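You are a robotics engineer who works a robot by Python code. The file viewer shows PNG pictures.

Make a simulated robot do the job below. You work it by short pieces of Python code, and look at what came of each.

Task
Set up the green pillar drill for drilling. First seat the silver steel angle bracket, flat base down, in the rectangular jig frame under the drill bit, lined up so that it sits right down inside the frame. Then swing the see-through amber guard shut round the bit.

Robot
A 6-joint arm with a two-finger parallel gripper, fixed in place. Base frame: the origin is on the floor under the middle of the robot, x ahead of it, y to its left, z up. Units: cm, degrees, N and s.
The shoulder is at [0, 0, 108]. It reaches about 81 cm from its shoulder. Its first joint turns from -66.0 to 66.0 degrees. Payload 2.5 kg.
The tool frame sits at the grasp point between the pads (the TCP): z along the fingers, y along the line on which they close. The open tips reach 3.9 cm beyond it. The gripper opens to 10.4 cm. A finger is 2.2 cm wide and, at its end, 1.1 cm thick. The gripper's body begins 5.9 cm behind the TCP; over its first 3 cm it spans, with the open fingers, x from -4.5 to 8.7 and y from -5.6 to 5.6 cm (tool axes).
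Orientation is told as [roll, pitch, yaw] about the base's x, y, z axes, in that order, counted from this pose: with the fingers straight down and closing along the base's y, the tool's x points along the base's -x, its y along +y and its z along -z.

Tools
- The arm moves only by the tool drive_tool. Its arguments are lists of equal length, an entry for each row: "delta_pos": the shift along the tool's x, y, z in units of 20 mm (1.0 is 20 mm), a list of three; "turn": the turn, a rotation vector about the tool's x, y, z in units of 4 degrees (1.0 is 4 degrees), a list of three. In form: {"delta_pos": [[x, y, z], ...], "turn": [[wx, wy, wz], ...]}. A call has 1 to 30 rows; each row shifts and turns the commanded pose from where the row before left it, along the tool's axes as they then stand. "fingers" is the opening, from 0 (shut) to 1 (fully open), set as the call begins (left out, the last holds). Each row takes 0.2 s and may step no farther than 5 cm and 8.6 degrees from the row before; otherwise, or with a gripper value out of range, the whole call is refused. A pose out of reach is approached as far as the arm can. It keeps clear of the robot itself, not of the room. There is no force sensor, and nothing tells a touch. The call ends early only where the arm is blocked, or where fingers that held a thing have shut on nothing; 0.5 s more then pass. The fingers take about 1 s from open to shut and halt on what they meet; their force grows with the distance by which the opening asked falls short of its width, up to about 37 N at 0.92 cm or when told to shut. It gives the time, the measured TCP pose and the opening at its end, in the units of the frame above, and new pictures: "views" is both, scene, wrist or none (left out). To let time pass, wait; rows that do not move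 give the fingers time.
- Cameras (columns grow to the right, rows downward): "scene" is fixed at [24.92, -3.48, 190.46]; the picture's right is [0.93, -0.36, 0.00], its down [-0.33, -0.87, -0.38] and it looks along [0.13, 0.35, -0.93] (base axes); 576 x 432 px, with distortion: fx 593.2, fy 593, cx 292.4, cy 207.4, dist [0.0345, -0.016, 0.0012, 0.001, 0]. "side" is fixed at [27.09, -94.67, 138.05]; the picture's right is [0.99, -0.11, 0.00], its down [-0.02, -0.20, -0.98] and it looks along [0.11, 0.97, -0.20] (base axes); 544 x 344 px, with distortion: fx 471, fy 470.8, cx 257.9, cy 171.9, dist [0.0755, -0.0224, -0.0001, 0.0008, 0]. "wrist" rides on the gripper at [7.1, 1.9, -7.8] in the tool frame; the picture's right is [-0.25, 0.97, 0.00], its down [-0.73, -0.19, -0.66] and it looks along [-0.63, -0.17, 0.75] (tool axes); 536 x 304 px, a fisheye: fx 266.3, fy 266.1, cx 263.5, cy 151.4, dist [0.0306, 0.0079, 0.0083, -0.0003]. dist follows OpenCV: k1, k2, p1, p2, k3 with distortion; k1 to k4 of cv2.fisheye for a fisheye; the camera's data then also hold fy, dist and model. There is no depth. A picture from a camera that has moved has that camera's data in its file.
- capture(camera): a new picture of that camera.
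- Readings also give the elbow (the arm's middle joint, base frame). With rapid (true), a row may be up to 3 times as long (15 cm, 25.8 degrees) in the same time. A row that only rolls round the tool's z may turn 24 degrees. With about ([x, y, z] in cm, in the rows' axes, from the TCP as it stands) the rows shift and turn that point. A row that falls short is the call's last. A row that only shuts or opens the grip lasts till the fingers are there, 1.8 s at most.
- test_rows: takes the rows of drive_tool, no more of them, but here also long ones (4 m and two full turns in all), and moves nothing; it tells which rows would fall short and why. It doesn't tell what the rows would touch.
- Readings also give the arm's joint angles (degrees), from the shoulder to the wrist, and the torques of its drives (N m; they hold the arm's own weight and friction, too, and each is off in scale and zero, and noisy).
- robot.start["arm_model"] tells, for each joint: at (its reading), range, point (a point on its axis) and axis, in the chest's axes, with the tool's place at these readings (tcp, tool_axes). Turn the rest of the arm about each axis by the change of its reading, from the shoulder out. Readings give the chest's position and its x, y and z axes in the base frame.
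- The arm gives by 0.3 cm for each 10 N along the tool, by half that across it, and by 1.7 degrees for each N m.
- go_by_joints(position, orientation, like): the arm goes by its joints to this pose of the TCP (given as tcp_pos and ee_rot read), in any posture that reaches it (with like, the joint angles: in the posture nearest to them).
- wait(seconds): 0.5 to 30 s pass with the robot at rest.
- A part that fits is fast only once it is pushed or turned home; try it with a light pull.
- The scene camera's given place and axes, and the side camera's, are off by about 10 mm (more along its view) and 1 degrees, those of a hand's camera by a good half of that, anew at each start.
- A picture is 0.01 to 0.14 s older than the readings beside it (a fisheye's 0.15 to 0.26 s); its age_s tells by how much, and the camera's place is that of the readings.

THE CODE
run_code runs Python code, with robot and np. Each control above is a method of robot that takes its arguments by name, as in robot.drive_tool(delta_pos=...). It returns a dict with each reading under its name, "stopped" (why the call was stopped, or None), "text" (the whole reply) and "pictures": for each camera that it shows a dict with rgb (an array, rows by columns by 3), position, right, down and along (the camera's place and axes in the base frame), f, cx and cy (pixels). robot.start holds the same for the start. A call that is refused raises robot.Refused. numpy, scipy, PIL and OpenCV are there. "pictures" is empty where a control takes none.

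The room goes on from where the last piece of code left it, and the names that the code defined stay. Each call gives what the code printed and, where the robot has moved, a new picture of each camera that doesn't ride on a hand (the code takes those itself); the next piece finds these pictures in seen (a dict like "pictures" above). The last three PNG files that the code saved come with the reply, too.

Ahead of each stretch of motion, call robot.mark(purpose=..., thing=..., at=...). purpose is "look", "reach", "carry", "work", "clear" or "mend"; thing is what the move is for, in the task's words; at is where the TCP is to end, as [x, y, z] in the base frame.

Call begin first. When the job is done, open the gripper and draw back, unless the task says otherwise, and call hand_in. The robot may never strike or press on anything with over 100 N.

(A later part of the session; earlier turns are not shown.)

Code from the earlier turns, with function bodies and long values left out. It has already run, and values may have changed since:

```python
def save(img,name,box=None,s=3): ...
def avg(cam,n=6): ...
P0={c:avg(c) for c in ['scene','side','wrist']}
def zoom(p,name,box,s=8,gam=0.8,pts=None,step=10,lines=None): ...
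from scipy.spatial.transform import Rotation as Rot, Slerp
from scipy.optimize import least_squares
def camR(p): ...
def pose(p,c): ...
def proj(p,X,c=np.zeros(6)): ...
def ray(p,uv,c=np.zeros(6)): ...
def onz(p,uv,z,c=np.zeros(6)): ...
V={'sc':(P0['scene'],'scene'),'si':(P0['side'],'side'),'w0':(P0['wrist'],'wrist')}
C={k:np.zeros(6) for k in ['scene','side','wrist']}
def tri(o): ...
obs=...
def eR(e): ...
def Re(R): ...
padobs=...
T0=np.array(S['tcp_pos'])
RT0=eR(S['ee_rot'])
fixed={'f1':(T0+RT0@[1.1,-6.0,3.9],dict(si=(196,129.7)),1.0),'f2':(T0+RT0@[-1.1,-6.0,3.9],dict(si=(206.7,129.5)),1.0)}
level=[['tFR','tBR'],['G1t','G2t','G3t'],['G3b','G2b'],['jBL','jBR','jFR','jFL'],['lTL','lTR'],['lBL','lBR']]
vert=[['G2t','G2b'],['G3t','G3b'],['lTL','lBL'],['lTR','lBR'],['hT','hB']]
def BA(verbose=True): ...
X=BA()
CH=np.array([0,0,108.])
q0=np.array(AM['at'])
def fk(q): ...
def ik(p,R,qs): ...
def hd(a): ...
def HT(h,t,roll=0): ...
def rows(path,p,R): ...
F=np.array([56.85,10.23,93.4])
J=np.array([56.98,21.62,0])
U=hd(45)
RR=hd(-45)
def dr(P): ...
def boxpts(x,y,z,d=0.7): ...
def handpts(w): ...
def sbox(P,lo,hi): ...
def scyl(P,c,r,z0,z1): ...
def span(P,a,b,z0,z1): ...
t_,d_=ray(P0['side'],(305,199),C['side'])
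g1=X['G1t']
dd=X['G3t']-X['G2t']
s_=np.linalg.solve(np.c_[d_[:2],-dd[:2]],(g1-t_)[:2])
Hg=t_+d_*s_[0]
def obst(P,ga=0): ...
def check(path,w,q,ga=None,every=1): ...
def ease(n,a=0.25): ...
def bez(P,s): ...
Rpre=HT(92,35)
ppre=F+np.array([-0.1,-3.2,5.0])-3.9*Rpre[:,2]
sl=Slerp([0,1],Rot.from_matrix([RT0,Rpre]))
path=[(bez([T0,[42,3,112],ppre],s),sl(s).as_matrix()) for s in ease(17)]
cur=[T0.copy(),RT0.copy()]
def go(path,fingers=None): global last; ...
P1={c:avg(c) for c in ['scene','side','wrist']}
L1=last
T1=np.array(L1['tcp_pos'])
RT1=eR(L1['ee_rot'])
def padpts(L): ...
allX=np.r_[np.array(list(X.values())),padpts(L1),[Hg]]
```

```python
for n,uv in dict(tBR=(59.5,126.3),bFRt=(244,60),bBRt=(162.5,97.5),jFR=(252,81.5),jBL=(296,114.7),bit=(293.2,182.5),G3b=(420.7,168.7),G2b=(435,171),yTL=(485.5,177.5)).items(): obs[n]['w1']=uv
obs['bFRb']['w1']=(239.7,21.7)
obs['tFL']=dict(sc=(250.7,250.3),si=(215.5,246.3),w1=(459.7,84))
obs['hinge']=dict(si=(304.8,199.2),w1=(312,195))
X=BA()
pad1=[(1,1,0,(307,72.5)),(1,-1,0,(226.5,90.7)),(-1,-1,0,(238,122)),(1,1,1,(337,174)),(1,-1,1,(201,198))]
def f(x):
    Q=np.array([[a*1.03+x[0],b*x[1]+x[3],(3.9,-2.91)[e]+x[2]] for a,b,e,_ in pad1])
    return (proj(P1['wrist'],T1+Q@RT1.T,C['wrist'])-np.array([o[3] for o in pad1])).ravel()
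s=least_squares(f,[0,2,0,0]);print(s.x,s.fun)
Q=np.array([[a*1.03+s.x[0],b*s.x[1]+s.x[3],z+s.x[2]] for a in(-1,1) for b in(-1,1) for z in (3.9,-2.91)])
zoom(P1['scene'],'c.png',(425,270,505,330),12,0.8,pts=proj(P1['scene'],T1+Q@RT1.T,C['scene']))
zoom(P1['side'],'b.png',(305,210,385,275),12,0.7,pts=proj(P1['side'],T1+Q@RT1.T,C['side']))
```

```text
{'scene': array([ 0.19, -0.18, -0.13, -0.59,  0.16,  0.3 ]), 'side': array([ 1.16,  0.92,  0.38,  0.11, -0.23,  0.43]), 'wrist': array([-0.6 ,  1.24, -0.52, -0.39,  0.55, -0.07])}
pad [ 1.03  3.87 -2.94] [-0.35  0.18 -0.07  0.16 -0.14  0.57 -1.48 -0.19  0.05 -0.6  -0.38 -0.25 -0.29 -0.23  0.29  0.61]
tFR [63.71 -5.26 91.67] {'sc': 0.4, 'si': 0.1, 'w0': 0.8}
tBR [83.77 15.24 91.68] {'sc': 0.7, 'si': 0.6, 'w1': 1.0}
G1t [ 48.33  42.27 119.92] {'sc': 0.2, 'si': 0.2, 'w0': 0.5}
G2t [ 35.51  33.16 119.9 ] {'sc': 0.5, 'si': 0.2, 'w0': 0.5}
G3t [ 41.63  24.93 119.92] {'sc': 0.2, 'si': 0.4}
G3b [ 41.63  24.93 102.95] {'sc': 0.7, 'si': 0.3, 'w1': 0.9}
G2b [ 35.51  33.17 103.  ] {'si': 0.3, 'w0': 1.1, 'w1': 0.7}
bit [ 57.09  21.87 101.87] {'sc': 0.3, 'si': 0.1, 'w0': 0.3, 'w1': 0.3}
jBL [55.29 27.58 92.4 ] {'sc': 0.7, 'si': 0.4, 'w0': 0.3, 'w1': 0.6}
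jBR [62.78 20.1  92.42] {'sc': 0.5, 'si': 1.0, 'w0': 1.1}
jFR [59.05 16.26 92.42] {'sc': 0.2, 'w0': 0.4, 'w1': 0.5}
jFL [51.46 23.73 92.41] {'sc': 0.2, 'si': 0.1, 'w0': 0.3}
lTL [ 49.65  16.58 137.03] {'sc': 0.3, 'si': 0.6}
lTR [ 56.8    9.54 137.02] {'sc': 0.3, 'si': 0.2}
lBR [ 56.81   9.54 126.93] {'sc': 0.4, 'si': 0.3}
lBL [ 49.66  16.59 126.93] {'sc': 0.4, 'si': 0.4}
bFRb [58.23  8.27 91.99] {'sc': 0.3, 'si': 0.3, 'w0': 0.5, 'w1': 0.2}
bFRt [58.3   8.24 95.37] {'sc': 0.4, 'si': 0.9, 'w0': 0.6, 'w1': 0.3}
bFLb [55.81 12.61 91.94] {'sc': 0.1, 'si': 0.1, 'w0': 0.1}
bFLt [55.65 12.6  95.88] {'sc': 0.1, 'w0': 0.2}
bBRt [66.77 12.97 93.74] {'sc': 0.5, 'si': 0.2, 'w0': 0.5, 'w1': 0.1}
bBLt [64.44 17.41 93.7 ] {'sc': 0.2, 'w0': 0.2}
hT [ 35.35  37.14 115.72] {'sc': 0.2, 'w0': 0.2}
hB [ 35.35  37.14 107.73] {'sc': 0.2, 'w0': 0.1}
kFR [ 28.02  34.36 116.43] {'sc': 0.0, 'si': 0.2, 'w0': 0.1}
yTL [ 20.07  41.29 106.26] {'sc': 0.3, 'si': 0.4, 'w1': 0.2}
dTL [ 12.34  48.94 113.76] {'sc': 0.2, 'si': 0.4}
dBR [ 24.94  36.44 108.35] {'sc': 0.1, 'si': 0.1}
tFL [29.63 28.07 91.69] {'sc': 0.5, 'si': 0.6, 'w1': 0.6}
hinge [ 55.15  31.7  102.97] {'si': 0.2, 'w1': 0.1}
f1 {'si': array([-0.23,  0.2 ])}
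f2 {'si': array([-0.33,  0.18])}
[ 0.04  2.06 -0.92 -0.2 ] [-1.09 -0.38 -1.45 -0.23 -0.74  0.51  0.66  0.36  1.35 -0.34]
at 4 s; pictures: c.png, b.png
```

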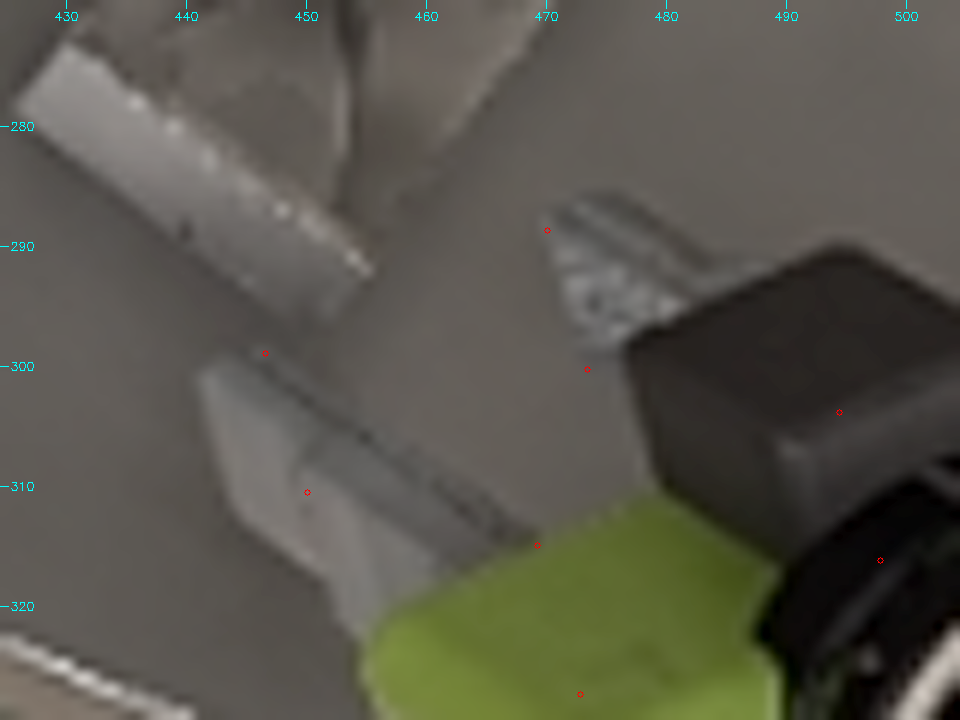

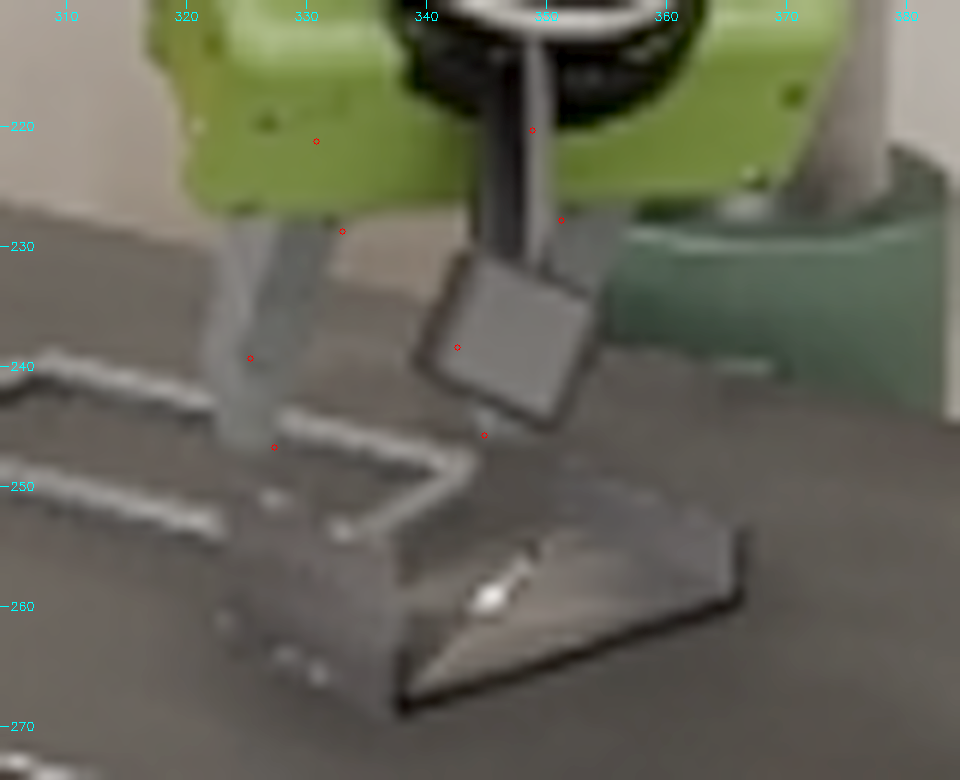

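```python
ZT=91.78
J=np.r_[np.mean([X[n][:2] for n in('jBL','jBR','jFR','jFL')],0),0]; HJ=45.5; U=hd(HJ);RR=hd(HJ-90); Hg=X['hinge']
def tipz(w): return 3.9-0.143*(10.42-w)
def handpts(w):
    return {'fing':np.r_[boxpts((-1.1,1.1),(w/2,w/2+1.1),(-5.9,tipz(w))),boxpts((-1.1,1.1),(-w/2-1.1,-w/2),(-5.9,tipz(w))),
                         boxpts((-1.1,1.1),(w/2,w/2+1.8),(-5.9,tipz(w)-2.5)),boxpts((-1.1,1.1),(-w/2-1.8,-w/2),(-5.9,tipz(w)-2.5))],
            'body':np.r_[boxpts((-2.7,2.7),(-5.8,5.8),(-11.5,-5.9)),boxpts((-4.5,-2.7),(-1.7,1.7),(-10,-6.3)),boxpts((-3.1,3.1),(-3.1,3.1),(-17,-11.5))],
            'cam':boxpts((3,9.1),(-.5,3.5),(-11.5,-7.5))}
Fc=np.array([57.15,10.51,ZT+1.8])
for h in (98,100,102):
    R=HT(h,38); p=Fc-0.45*hd(118.7)+0.7*hd(h)-2.45*R[:,2]; print(h,p,np.linalg.norm(p-20.85*R[:,2]-CH),ik(p,R,L1['joint angles']))
Rg=HT(100,38); pg=Fc-0.45*hd(118.7)+0.7*hd(100)-2.45*Rg[:,2]-[0,0,0.1]
sl=Slerp([0,1],Rot.from_matrix([cur[1],Rg]))
path=[(bez([cur[0],pg],s),sl(s).as_matrix()) for s in ease(7,.35)]
check(path,4,L1['joint angles'])
print(robot.test_rows(**rows(path,*cur))['text'])
Rp=HT(HJ,38); pp=J+0.25*U-4.85*RR+[0,0,ZT+1.8]-2.45*Rp[:,2]
check([(pp+[0,0,1.5],Rp),(pp,Rp)],.3,L1['joint angles'])
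```

```text
98 [57.48  9.31 95.51] 59.49302428184581 (array([   3.27,   73.23,    0.  ,   28.78,    3.73,  105.77, -139.68]), np.float64(8.866538716972208e-12))
100 [57.51  9.32 95.51] 59.957471039158214 (array([   3.18,   76.38,    0.  ,   21.85,    0.49,  111.61, -141.79]), np.float64(2.112870982612977e-14))
102 [57.53  9.32 95.51] 60.41834764097006 (array([   3.08,   81.49,    0.  ,   10.53,   -4.19,  120.28, -144.28]), np.float64(0.11876174939135363))
0 [ 56.86   4.99 101.32] [   7.   63.    0.   37.    1.  105. -137.] 0.0 {'table': (6.7, 'fing')}
1 [ 56.95   5.59 100.5 ] [   6.   65.    0.   36.    2.  106. -137.] 0.0 {'table': (5.8, 'fing')}
2 [57.09  6.57 99.17] [   6.   67.    0.   34.    2.  106. -139.] 0.0 {'table': (4.5, 'fing')}
3 [57.24  7.55 97.84] [   5.   70.    0.   31.    2.  107. -140.] 0.0 {'table': (3.2, 'fing')}
4 [57.39  8.52 96.5 ] [   4.   73.    0.   27.    1.  109. -141.] 0.0 {'table': (1.9, 'fing')}
5 [57.48  9.12 95.68] [   3.   75.    0.   23.    1.  111. -142.] 0.0 {'table': (1.1, 'fing')}
6 [57.51  9.32 95.41] [   3.   76.    0.   22.    1.  111. -142.] 0.0 {'table': (0.8, 'fing')}
every row is in reach
0 [52.8  24.42 97.01] [-19.  44.   0.  89.  48.  23. -79.] 0.0 {'table': (2.8, 'fing'), 'bit': (1.6, 'body'), 'head': (5.6, 'wrist'), 'guard': (2.3, 'body')}
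1 [52.8  24.42 95.51] [-19.  45.   0.  90.  54.  21. -84.] 0.0 {'table': (1.3, 'fing'), 'bit': (2.0, 'body'), 'head': (6.5, 'fore'), 'guard': (2.3, 'body')}
at 4 s; pictures: scene, side
```

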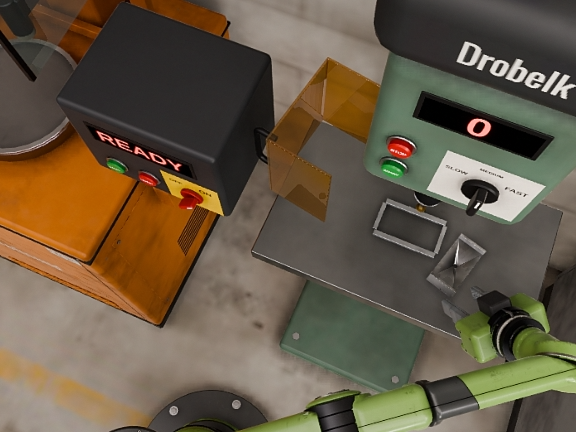

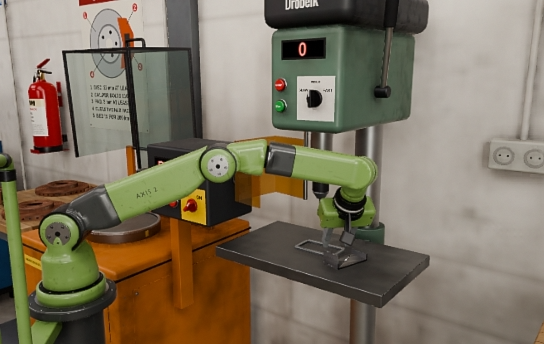

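```python
TG=36;HG=99
Rg=HT(HG,TG); pg=Fc-0.45*hd(118.7)+0.65*hd(HG)-2.45*Rg[:,2]-[0,0,0.1]
Rp=HT(HJ,TG); pp=J+0.2*U-4.85*RR+[0,0,ZT+1.8]-2.45*Rp[:,2]
sl2=Slerp([0,1],Rot.from_matrix([Rg,Rp]))
cp=[(bez([pg+[-.6,0,2],pp-4*U+3*RR+[0,0,2],pp+[0,0,1.5]],s),sl2(s).as_matrix()) for s in ease(12)]
check(cp,.3,L1['joint angles'])
sl=Slerp([0,1],Rot.from_matrix([cur[1],Rg]))
path=[(bez([cur[0],pg],s),sl(s).as_matrix()) for s in ease(7,.35)]
robot.mark(purpose='reach',thing='silver steel angle bracket',at=pg.tolist())
go(path)
P2={c:avg(c) for c in ['scene','side','wrist']}; L2=last
zoom(P2['wrist'],'a.png',(90,20,400,240),4,0.7,step=20)
zoom(P2['side'],'b.png',(290,210,390,290),10,0.65)
zoom(P2['scene'],'c.png',(400,210,530,340),7,0.8)
```

```text
0 [56.72  9.71 97.47] [   2.   68.    0.   36.    3.  103. -138.] 0.0 {'table': (3.2, 'fing')}
1 [56.22 10.81 97.47] [   1.   64.    0.   44.    8.   95. -134.] 0.0 {'table': (3.2, 'fing'), 'head': (7.8, 'wrist')}
2 [55.46 12.57 97.48] [  -0.   59.    0.   55.   14.   84. -129.] 0.0 {'table': (3.2, 'fing'), 'bit': (7.3, 'body'), 'head': (6.8, 'wrist')}
3 [54.68 14.57 97.47] [  -3.   55.    0.   64.   21.   73. -122.] 0.0 {'table': (3.2, 'fing'), 'bit': (5.5, 'body'), 'head': (6.2, 'wrist')}
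4 [54.02 16.44 97.45] [  -5.   51.    0.   71.   26.   64. -116.] 0.0 {'table': (3.2, 'fing'), 'bit': (4.0, 'body'), 'head': (6.1, 'wrist')}
5 [53.5  18.18 97.41] [  -7.   49.    0.   77.   31.   56. -109.] 0.0 {'table': (3.2, 'fing'), 'bit': (2.7, 'body'), 'head': (6.0, 'wrist')}
6 [53.12 19.79 97.36] [ -10.   47.    0.   81.   36.   48. -103.] 0.0 {'table': (3.1, 'fing'), 'bit': (1.7, 'body'), 'head': (5.8, 'wrist'), 'guard': (6.7, 'body')}
7 [52.87 21.28 97.29] [-13.  45.   0.  84.  39.  40. -96.] 0.0 {'table': (3.1, 'fing'), 'bit': (1.2, 'body'), 'head': (5.6, 'wrist'), 'guard': (5.6, 'body')}
8 [52.75 22.64 97.21] [-16.  45.   0.  86.  41.  34. -87.] 0.0 {'table': (3.0, 'fing'), 'bit': (1.1, 'body'), 'head': (5.3, 'wrist'), 'guard': (4.4, 'body')}
9 [52.75 23.67 97.13] [-18.  44.   0.  87.  41.  28. -79.] 0.0 {'table': (2.9, 'fing'), 'bit': (1.3, 'body'), 'head': (5.1, 'wrist'), 'guard': (3.3, 'body')}
10 [52.79 24.25 97.08] [-19.  44.   0.  87.  40.  25. -73.] 0.0 {'table': (2.8, 'fing'), 'bit': (1.4, 'body'), 'head': (5.0, 'wrist'), 'guard': (2.6, 'body')}
11 [52.82 24.43 97.06] [-20.  44.   0.  87.  39.  25. -71.] 0.0 {'table': (2.8, 'fing'), 'bit': (1.5, 'body'), 'head': (4.9, 'wrist'), 'guard': (2.3, 'body')}
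clock: 5.6
tcp_pos: [57.38, 9.38, 95.55]
ee_rot: [0.0, -35.9, 99.3]
width: 3.97
joint angles: [2.7, 73.7, 0.0, 27.0, 1.0, 107.1, -140.0]
joint torques: [-0.07, -14.23, 0.31, -4.14, 0.61, 0.53, -0.04]
elbow: [32.42, -1.36, 114.36]
joints allow a turn about the tool's z of: [310.0, -30.0]
chest position: [-0.04, -0.05, 107.96]
chest axes: [[1.0, 0.0, 0.0], [0.0, 1.0, 0.0], [0.0, 0.0, 1.0]]
aim [57.49  9.33 95.46] [  0. -36.  99.]
at 6 s; pictures: scene, side, a.png, b.png, c.png
```

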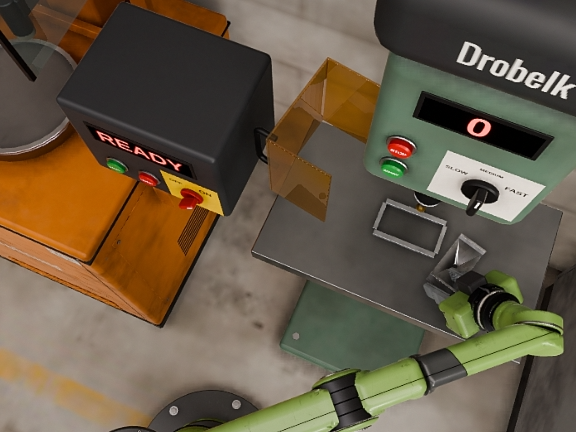

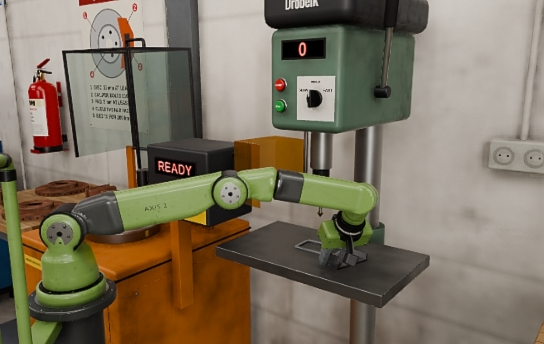

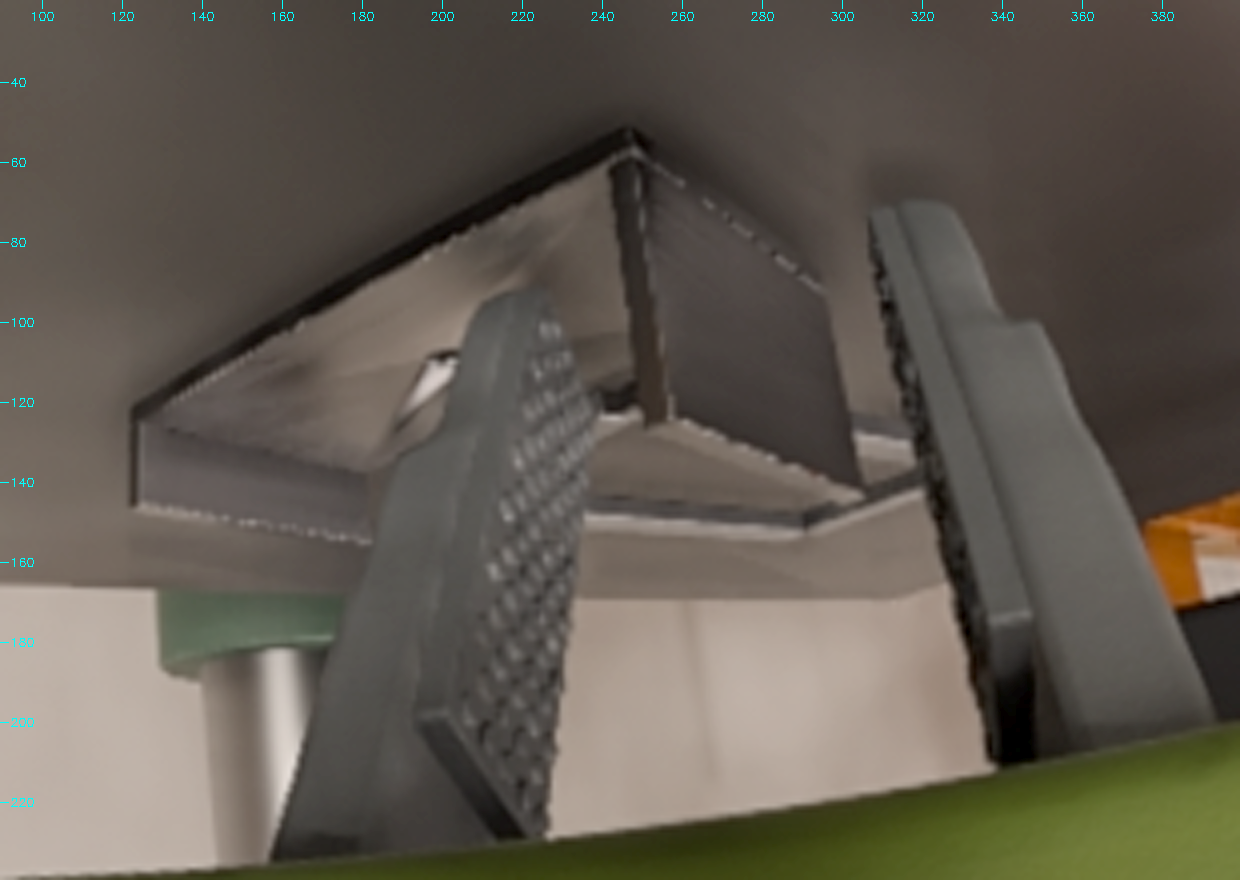

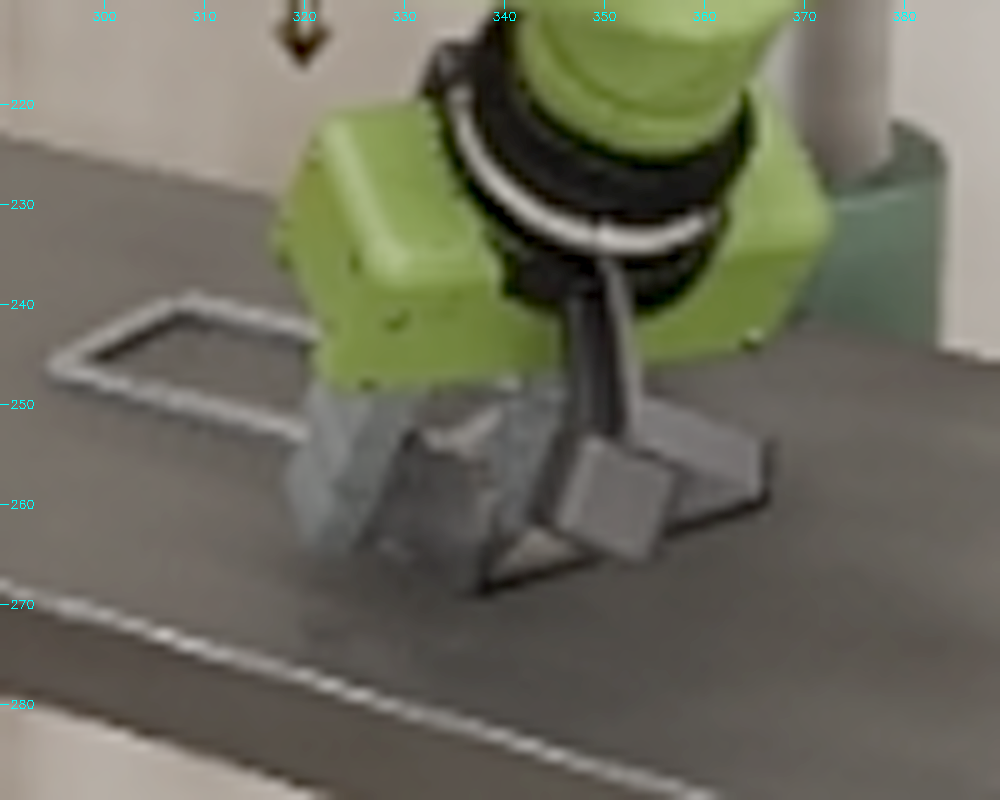

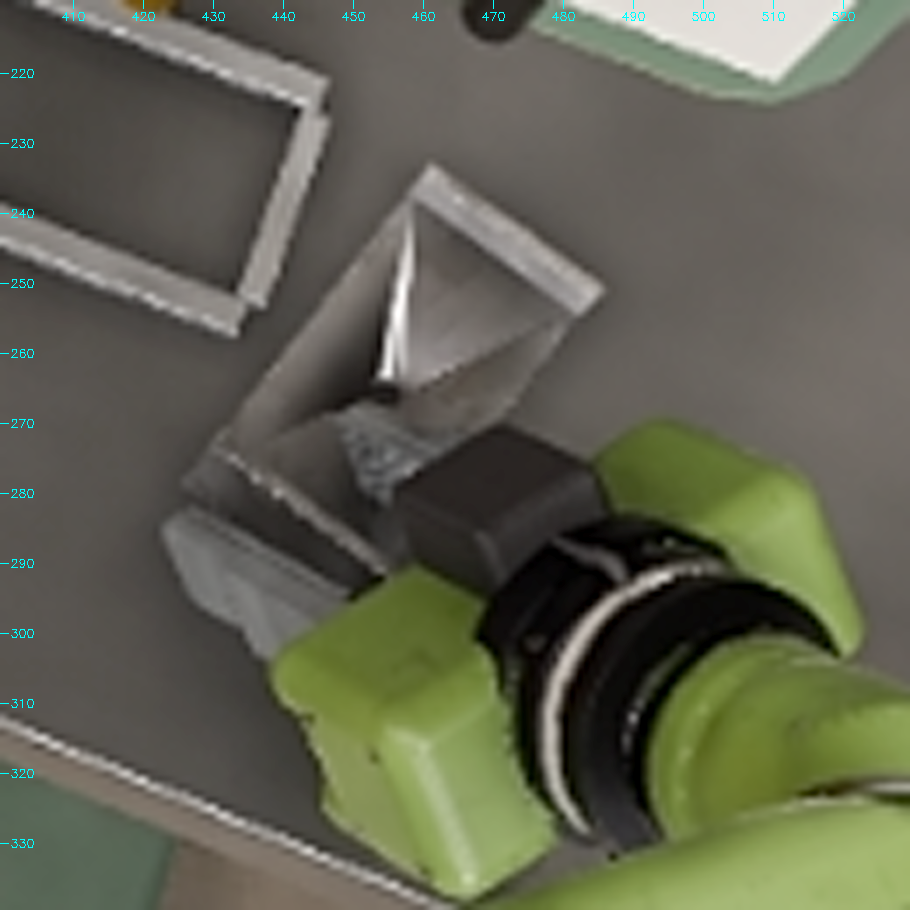

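```python
robot.mark(purpose='reach',thing='silver steel angle bracket',at=pg.tolist())
go([(cur[0],cur[1])],0)
P3={c:avg(c) for c in ['scene','side','wrist']}; L3=last
zoom(P3['wrist'],'a.png',(90,20,400,240),4,0.7,step=20)
zoom(P3['side'],'b.png',(290,210,390,290),10,0.65)
zoom(P3['scene'],'c.png',(400,210,530,340),7,0.8)
```

```text
clock: 6.6
tcp_pos: [57.38, 9.36, 95.52]
ee_rot: [0.0, -35.9, 99.3]
width: 0.42
joint angles: [2.7, 73.7, 0.0, 27.0, 1.1, 107.0, -140.0]
joint torques: [-0.3, -15.64, 0.15, -3.97, 0.82, 0.43, 0.02]
elbow: [32.42, -1.36, 114.36]
joints allow a turn about the tool's z of: [310.0, -30.0]
chest position: [-0.04, -0.05, 107.96]
chest axes: [[1.0, 0.0, 0.0], [0.0, 1.0, 0.0], [0.0, 0.0, 1.0]]
aim [57.49  9.33 95.46] [  0. -36.  99.]
at 7 s; pictures: scene, side, a.png, b.png, c.png
```

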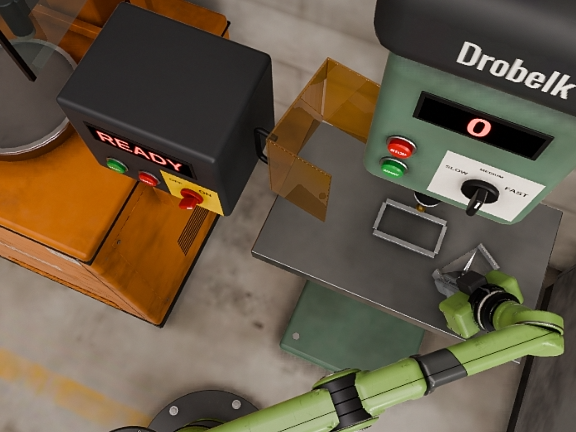

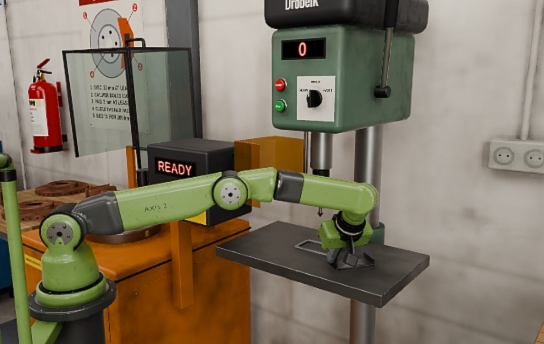

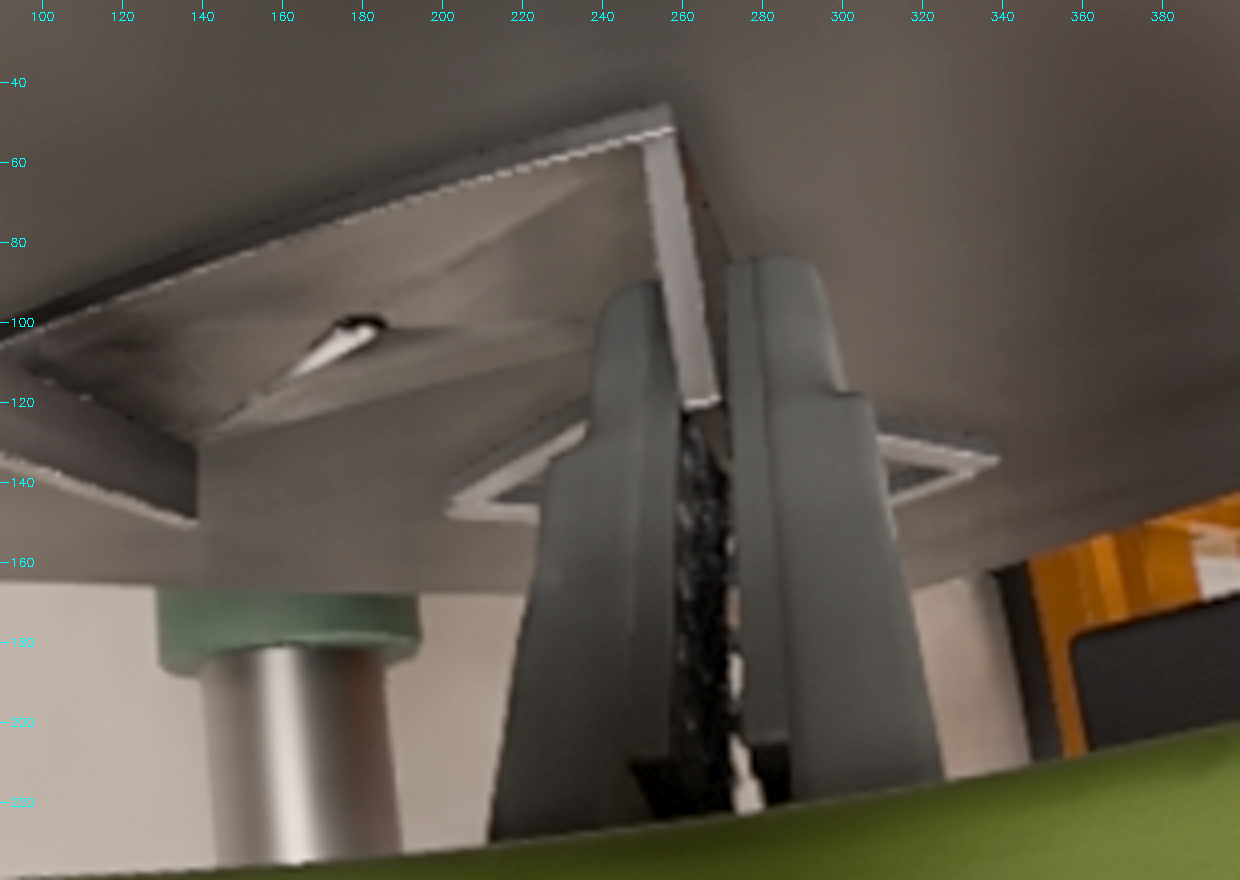

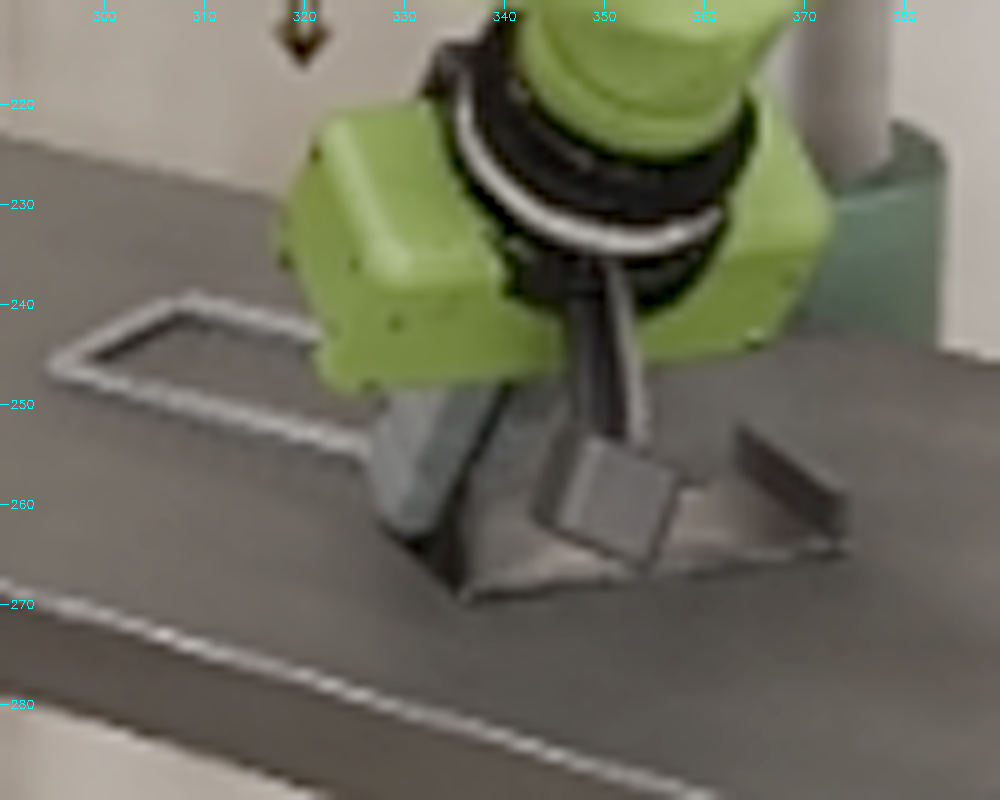

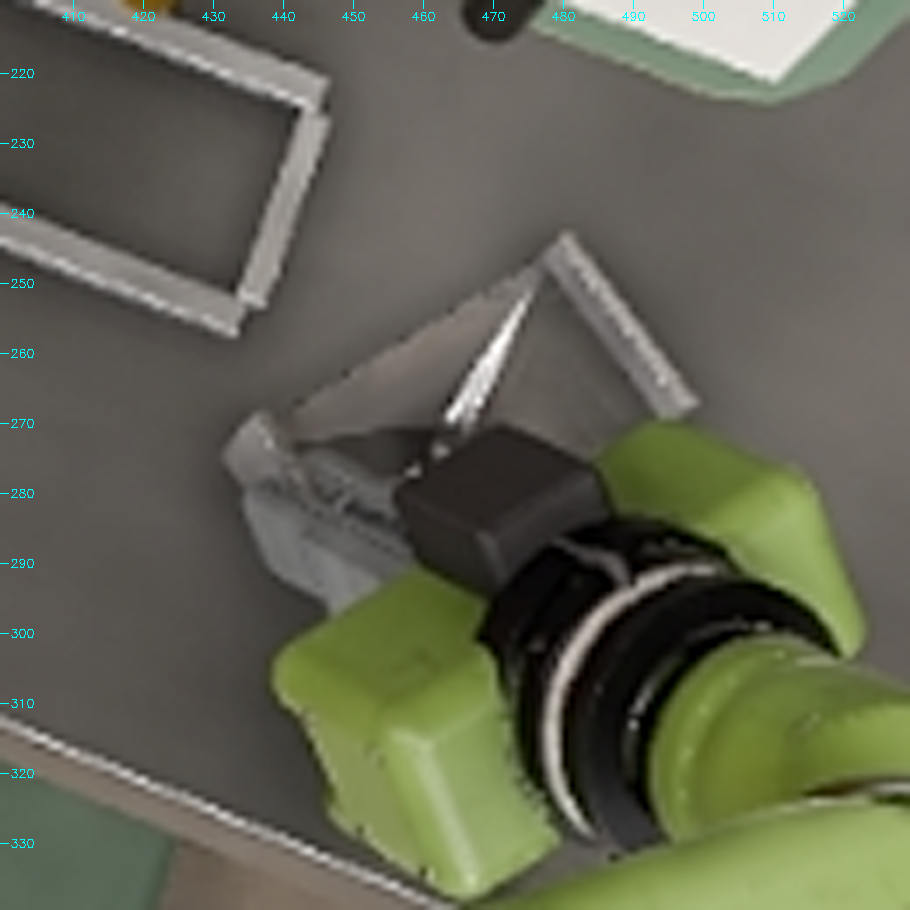

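```python
zoom(P3['wrist'],'a.png',(60,35,280,165),6,0.65)
zoom(P3['wrist'],'b.png',(190,105,350,165),8,0.65)
zoom(P3['scene'],'c.png',(366,192,454,264),14,0.8,step=5)
```

```text
at 7 s; pictures: a.png, b.png, c.png
```

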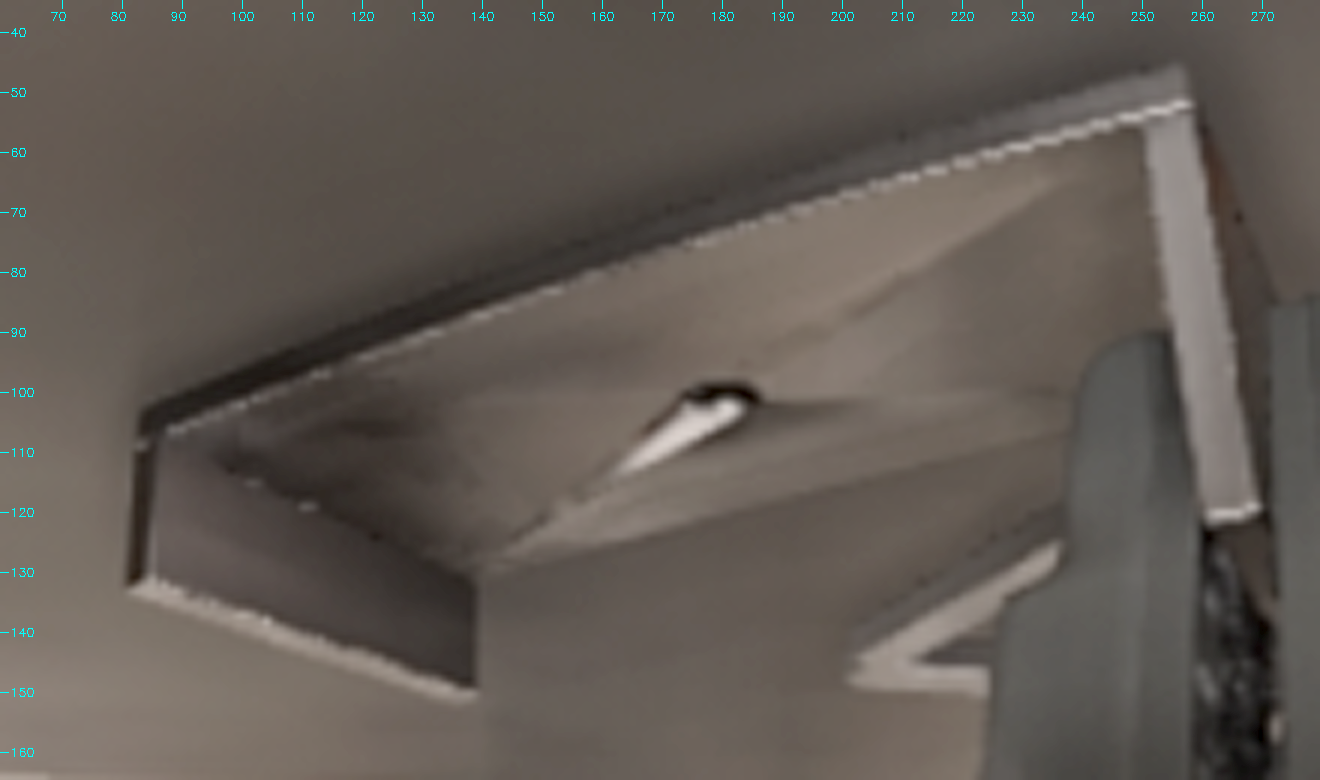

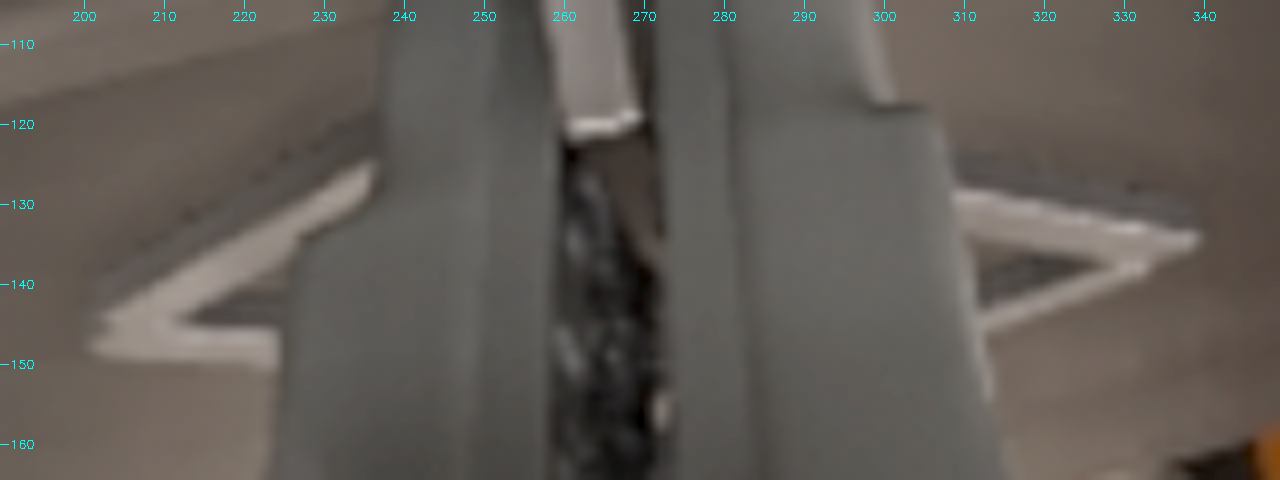

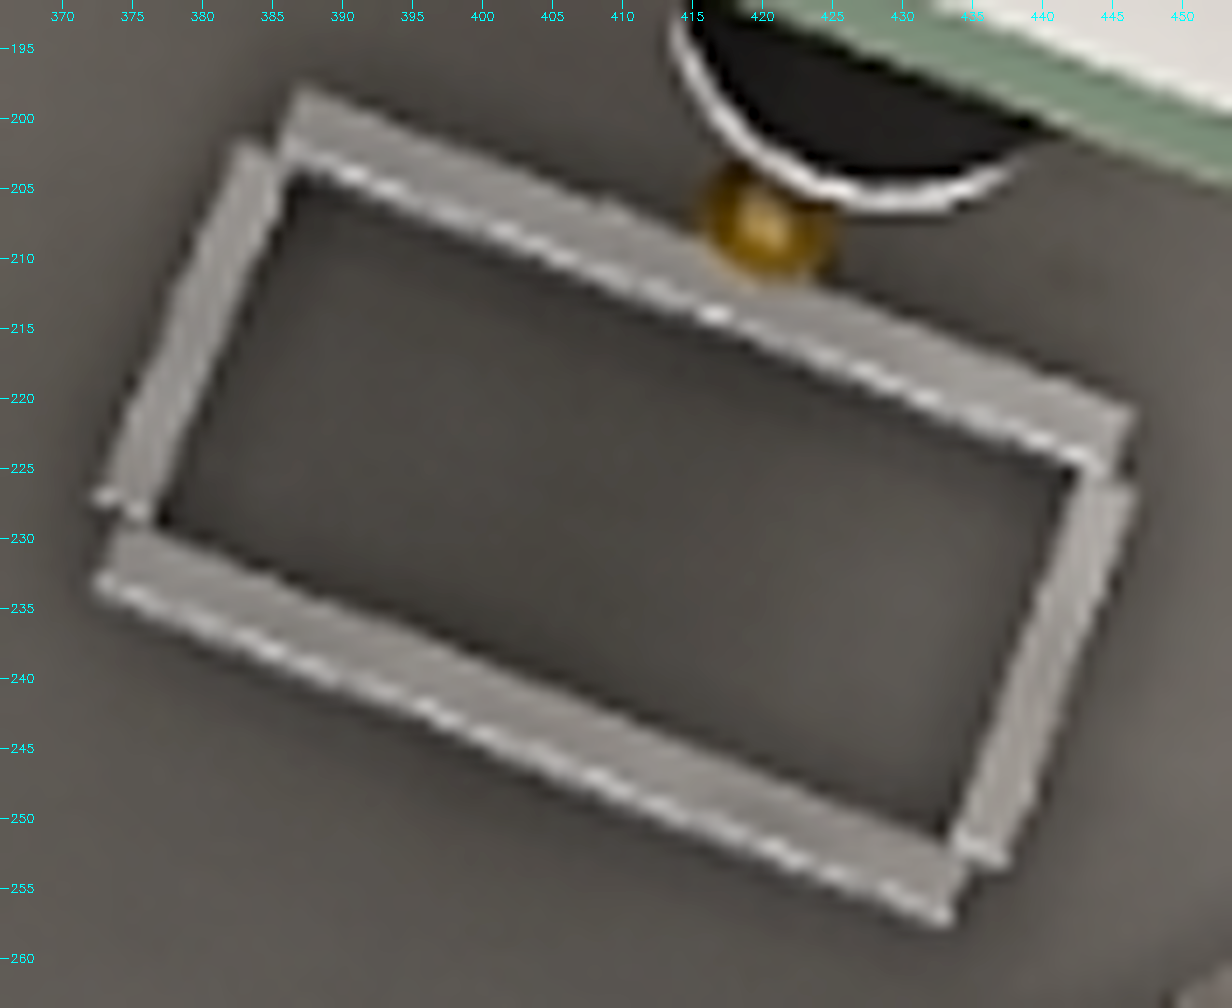

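```python
V['w2']=(P2['wrist'],'wrist');V['w3']=(P3['wrist'],'wrist')
def bpt(code,d):
    L,W,H1,H2,tb,tf=d
    e,io,h,s=code
    a=(-1 if e=='T' else 1)*(L/2-(tf if io=='i' else 0)); c={'b':0,'m':tb,'t':H1 if e=='T' else H2}[h]
    return np.array([a,W/2*(1 if s=='f' else -1),c])
BA_={'sc':dict(Totf=(430,272.7),Totn=(455.2,292.5),Tobf=(425.7,278.3),Tobn=(450.5,297),Sotn=(485.7,250.7),Sotf=(461,232.7)),
 'w1':dict(Tobn=(239.7,21.7),Totn=(244,60),Sotn=(162,97),Sobn=(162.3,81.5)),
 'w2':dict(Tobn=(247.5,50.5),Totn=(257.5,123),Totf=(305.5,143),Sobn=(122,121.5),Sotn=(121.5,146)),
 'w0':dict(Tobn=(287.5,137),Titn=(288.7,148),Tobf=(304.5,125.3),Sotn=(313,165),Sotf=(330.5,154.5)),
 'si':dict(Tobn=(337.7,269))}
BB_={'w3':dict(Tobn=(257,44.7),Totn=(269.3,119.3),Titn=(260.2,121),Sobn=(83,103),Sotn=(80.5,132.7),Sitf=(139.3,150.3),Tomn=(258.3,52),Simf=(139,130.3)),
 'sc':dict(Sotf=(480.5,242.3),Sotn=(499.5,267.3),Tobf=(431,274.5),Titf=(437.3,268)),
 'si':dict(Tobn=(335.7,269.7),Sobn=(374.3,265.3))}
JO={'sc':dict(BL=(386.2,203.6),FL=(376.3,229),FR=(433.3,251.5),BR=(442.7,225.2)),'w1':dict(FR=(252,81.5),BL=(296,114.7)),'w2':dict(BL=(290.5,151)),'w3':dict(BR=(211.5,145.3),FL=(327,137)),
 'w0':dict(FL=(353,100.5),BL=(369.5,111.5),BR=(339.5,143.8),FR=(323,134.3))}
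def jpt(code,j): return np.array([j[0],j[1],j[2]])+hd(j[3])*j[5]*(1 if code[0]=='B' else -1)+hd(j[3]-90)*j[4]*(1 if code[1]=='R' else -1)
def bw(P,b): return np.array(b[:3])+Rot.from_euler('xyz',b[3:6],degrees=True).apply(P)
names=[n for n in obs if n[0]!='j' and n[:2] not in('bF','bB')]
cams=['scene','side','wrist']
idx={k:[i for i,n in enumerate(names) if k in obs[n]] for k in V}
UV={k:np.array([obs[names[i]][k] for i in idx[k]]) for k in V}
x0=np.r_[np.concatenate([C[k] for k in cams]),1.03,3.9,-2.9, 10,5,3.5,1.8,.3,.3, 61.4,12.8,91.8,28.7, 62,11,91.8,0,0,9, J[0],J[1],92.4,45.5,5.3,2.7,np.concatenate([X[n] for n in names])]
def f(x,show=False):
    c={k:x[6*i:6*i+6] for i,k in enumerate(cams)}; Xx=x[43:].reshape(-1,3); r=[]; D=dict(zip(names,Xx))
    d=x[21:27]; bA=np.r_[x[27:30],0,0,x[30]]; bB=x[31:37]; j=x[37:43]
    for k in cams: r.append(c[k]/(np.array([.8,.8,1.2,.7,.7,.7])*(0.7 if k=='wrist' else 1)))
    for k in V:
        if idx.get(k): r.append(((proj(V[k][0],Xx[idx[k]],c[V[k][1]])-UV[k])/0.5).ravel())
    for n,(Xi,o,s) in fixed.items():
        for k,uv in o.items(): r.append((proj(V[k][0],Xi,c[V[k][1]])[0]-uv)/s)
    Q=np.array([[a*x[18],b*5.2,x[19+e]] for a,b,e,_ in padobs])
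    r.append((proj(P0['wrist'],T0+Q@RT0.T,c['wrist'])-np.array([o[3] for o in padobs])).ravel()/2); r.append([(x[18]-1.1)/.1,(x[19]-3.9)/.08])
    for Lv in level+[['tFL','tFR']]:
        if Lv[0] in D: z=np.array([D[n][2] for n in Lv]); r.append((z-z.mean())/.03)
    for a,b in vert: r.append((D[a]-D[b])[:2]/.03)
    for O,b in((BA_,bA),(BB_,bB)):
        for k,o in O.items():
            e=proj(V[k][0],bw(np.array([bpt(n,d) for n in o]),b),c[V[k][1]])-np.array(list(o.values())); r.append(e.ravel()/(.5 if k[0]=='s' else 1))
            if show: print(k,e.ravel().round(1))
    for k,o in JO.items():
        e=proj(V[k][0],np.array([jpt(n,j) for n in o]),c[V[k][1]])-np.array(list(o.values())); r.append(e.ravel()/(.5 if k[0]=='s' else 1))
        if show: print('J',k,e.ravel().round(1))
    return np.concatenate(r)
s=least_squares(f,x0,loss='soft_l1',f_scale=2); xs=s.x; f(xs,True)
for i,k in enumerate(cams): C[k]=xs[6*i:6*i+6]
dB=xs[21:27];bB=xs[31:37];jj=xs[37:43]; X.update(dict(zip(names,xs[43:].reshape(-1,3))))
print(C,'\npad',xs[18:21],'\ndims',dB,'\nA',xs[27:31],'\nB',bB,'\njig',jj)
for n in ['tFR','bit','hinge','G1t','G2t','G3t','hT','hB','kFR']: print(n,X[n])
T3=np.array(L3['tcp_pos']);RT3=eR(L3['ee_rot'])
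RB=Rot.from_euler('xyz',bB[3:],degrees=True).as_matrix(); print('tcp in bracket',RB.T@(T3-bB[:3]),'tip',RB.T@(T3+2.45*RT3[:,2]-bB[:3]))
```

```text
sc [ 0.   0.3  0.4 -0.2  0.   0.1 -0.1  0.1  0.3 -0.1  0.1 -0. ]
w1 [ 2.4 -0.4  4.   0.4  1.1  0.8  0.8  0. ]
w2 [-1.5 -0.4 -0.3 -0.1 -0.  -0.3 -0.9 -0.3 -0.5  0.3]
w0 [-0.2  0.2  0.8 -0.2  0.2 -0.3  0.8  0.   0.3 -0.1]
si [-0.2  0.1]
w3 [-0.2  0.9 -0.1 -0.1  0.1  0.1 -0.9  0.1 -0.6 -0.4  0.3 -0.1 -0.5 -0.3  0.2  0.6]
sc [-0.1  0.6 -0.6  0.1 -0.2 -0.1 -0.3 -0.1]
si [ 0.2  0.  -0.4 -0.1]
J sc [ 0.3  0.1  0.3 -0.2  0.2 -0.3 -0.   0.2]
J w1 [ 2.3  0.4  2.3 -0.2]
J w2 [-0.5 -0.4]
J w3 [-2.4 -0.4  1.  -0.1]
J w0 [ 0.1 -0.   0.2 -0.1  0.6 -0.8  0.3 -0.1]
{'scene': array([ 0.09, -0.2 , -0.06, -0.58,  0.19,  0.49]), 'side': array([ 0.96,  0.86,  0.72,  0.1 , -0.17,  0.53]), 'wrist': array([-0.6 ,  1.28, -0.6 , -0.33,  0.5 , -0.01])} 
pad [ 1.04  3.87 -3.  ] 
dims [9.94 5.02 3.41 1.7  0.32 0.35] 
A [61.21 12.81 92.03 28.82] 
B [62.08 11.27 91.99  0.04  0.17  9.53] 
jig [56.98 21.86 92.48 45.51  5.21  2.58]
tFR [63.5  -5.26 91.75]
bit [ 57.06  21.87 101.89]
hinge [ 55.16  32.01 102.96]
G1t [ 48.32  42.26 119.96]
G2t [ 35.5   33.19 119.94]
G3t [ 41.58  24.96 119.96]
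hT [ 35.35  37.17 115.77]
hB [ 35.35  37.17 107.77]
kFR [ 28.02  34.42 116.45]
tcp in bracket [-4.96 -1.1   3.52] tip [-4.95  0.33  1.53]
at 7 s; pictures: none, as the robot has not moved
```

```python
J=np.r_[jj[:2],0];HJ=jj[3];U=hd(HJ);RR=hd(HJ-90);Hg=X['hinge']
Rp=HT(HJ-0.3,TG); pp=J-1.1*U-4.9*RR+[0,0,95.46]
def resample(P,w,n,a=.25):
    P=np.array(P); d=np.r_[0,np.cumsum(np.linalg.norm(np.diff(P*w,axis=0),axis=1))]; d/=d[-1]
    return [np.array([np.interp(s,d,P[:,i]) for i in range(P.shape[1])]) for s in ease(n,a)]
ctrl=[np.r_[pg,99],np.r_[pg+[-.3,0,3.6],98],np.r_[pg+[-3,2,2.0],80],np.r_[pp-5*U+3*RR+[0,0,2],48],np.r_[pp-2*U+[0,0,2],HJ-.3],np.r_[pp+[0,0,1.3],HJ-.3]]
cp=[(v[:3],HT(v[3],TG)) for v in resample([bez(ctrl,s) for s in np.linspace(0,1,200)],np.array([1,1,1,.2]),18)]
check(cp,.42,L3['joint angles'])
print(robot.test_rows(**rows(cp,*cur))['text'])
```

```text
0 [57.47  9.34 95.64] [   3.   73.    0.   27.    1.  107. -140.] 0.0 {'table': (1.4, 'fing')}
1 [57.38  9.37 96.15] [   3.   72.    0.   29.    2.  106. -139.] 0.0 {'table': (1.9, 'fing')}
2 [57.09  9.59 96.85] [   3.   68.    0.   35.    4.  101. -137.] 0.0 {'table': (2.6, 'fing')}
3 [56.54 10.15 97.38] [   2.   63.    0.   45.    9.   93. -133.] 0.0 {'table': (3.1, 'fing')}
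4 [55.85 11.05 97.64] [   1.   58.    0.   56.   15.   83. -128.] 0.0 {'table': (3.4, 'fing'), 'head': (7.7, 'wrist')}
5 [55.2  12.04 97.72] [   0.   55.    0.   64.   20.   75. -123.] 0.0 {'table': (3.5, 'fing'), 'bit': (7.9, 'body'), 'head': (7.3, 'wrist')}
6 [54.6  13.1  97.72] [  -1.   51.    0.   70.   25.   67. -118.] 0.0 {'table': (3.5, 'fing'), 'bit': (7.0, 'body'), 'head': (7.2, 'wrist')}
7 [54.05 14.21 97.69] [  -3.   49.    0.   76.   29.   60. -113.] 0.0 {'table': (3.4, 'fing'), 'bit': (6.1, 'body'), 'head': (7.2, 'wrist')}
8 [53.54 15.37 97.64] [  -5.   47.    0.   81.   33.   53. -109.] 0.0 {'table': (3.4, 'fing'), 'bit': (5.3, 'body'), 'head': (7.2, 'wrist')}
9 [53.08 16.58 97.57] [  -7.   45.    0.   84.   37.   47. -104.] 0.0 {'table': (3.3, 'fing'), 'bit': (4.4, 'body'), 'head': (7.1, 'wrist')}
10 [52.67 17.84 97.51] [  -9.   44.    0.   87.   41.   41. -100.] 0.0 {'table': (3.3, 'fing'), 'bit': (3.6, 'body'), 'head': (6.9, 'wrist'), 'guard': (7.4, 'body')}
11 [52.33 19.16 97.43] [-11.  43.   0.  90.  43.  35. -94.] 0.0 {'table': (3.2, 'fing'), 'bit': (2.9, 'body'), 'head': (6.6, 'wrist'), 'guard': (6.1, 'body')}
12 [52.08 20.54 97.35] [-14.  42.   0.  91.  45.  31. -89.] 0.0 {'table': (3.1, 'fing'), 'bit': (2.3, 'body'), 'head': (6.2, 'wrist'), 'guard': (5.0, 'body')}
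13 [51.98 21.98 97.24] [-16.  42.   0.  91.  45.  27. -82.] 0.0 {'table': (3.0, 'fing'), 'bit': (1.9, 'body'), 'head': (5.8, 'wrist'), 'guard': (3.7, 'body')}
14 [52.08 23.14 97.11] [-18.  43.   0.  91.  43.  25. -77.] 0.0 {'table': (2.9, 'fing'), 'bit': (1.7, 'body'), 'head': (5.5, 'wrist'), 'guard': (2.8, 'body')}
15 [52.33 23.95 96.95] [-19.  43.   0.  89.  42.  24. -73.] 0.0 {'table': (2.7, 'fing'), 'bit': (1.7, 'body'), 'head': (5.3, 'wrist'), 'guard': (2.4, 'body')}
16 [52.6  24.38 96.82] [-20.  44.   0.  88.  40.  24. -72.] 0.0 {'table': (2.6, 'fing'), 'bit': (1.6, 'body'), 'head': (5.2, 'wrist'), 'guard': (2.2, 'body')}
17 [52.71 24.51 96.76] [-20.  44.   0.  88.  40.  24. -71.] 0.0 {'table': (2.5, 'fing'), 'bit': (1.5, 'body'), 'head': (5.2, 'wrist'), 'guard': (2.2, 'body')}
every row is in reach
at 7 s; pictures: scene, side
```

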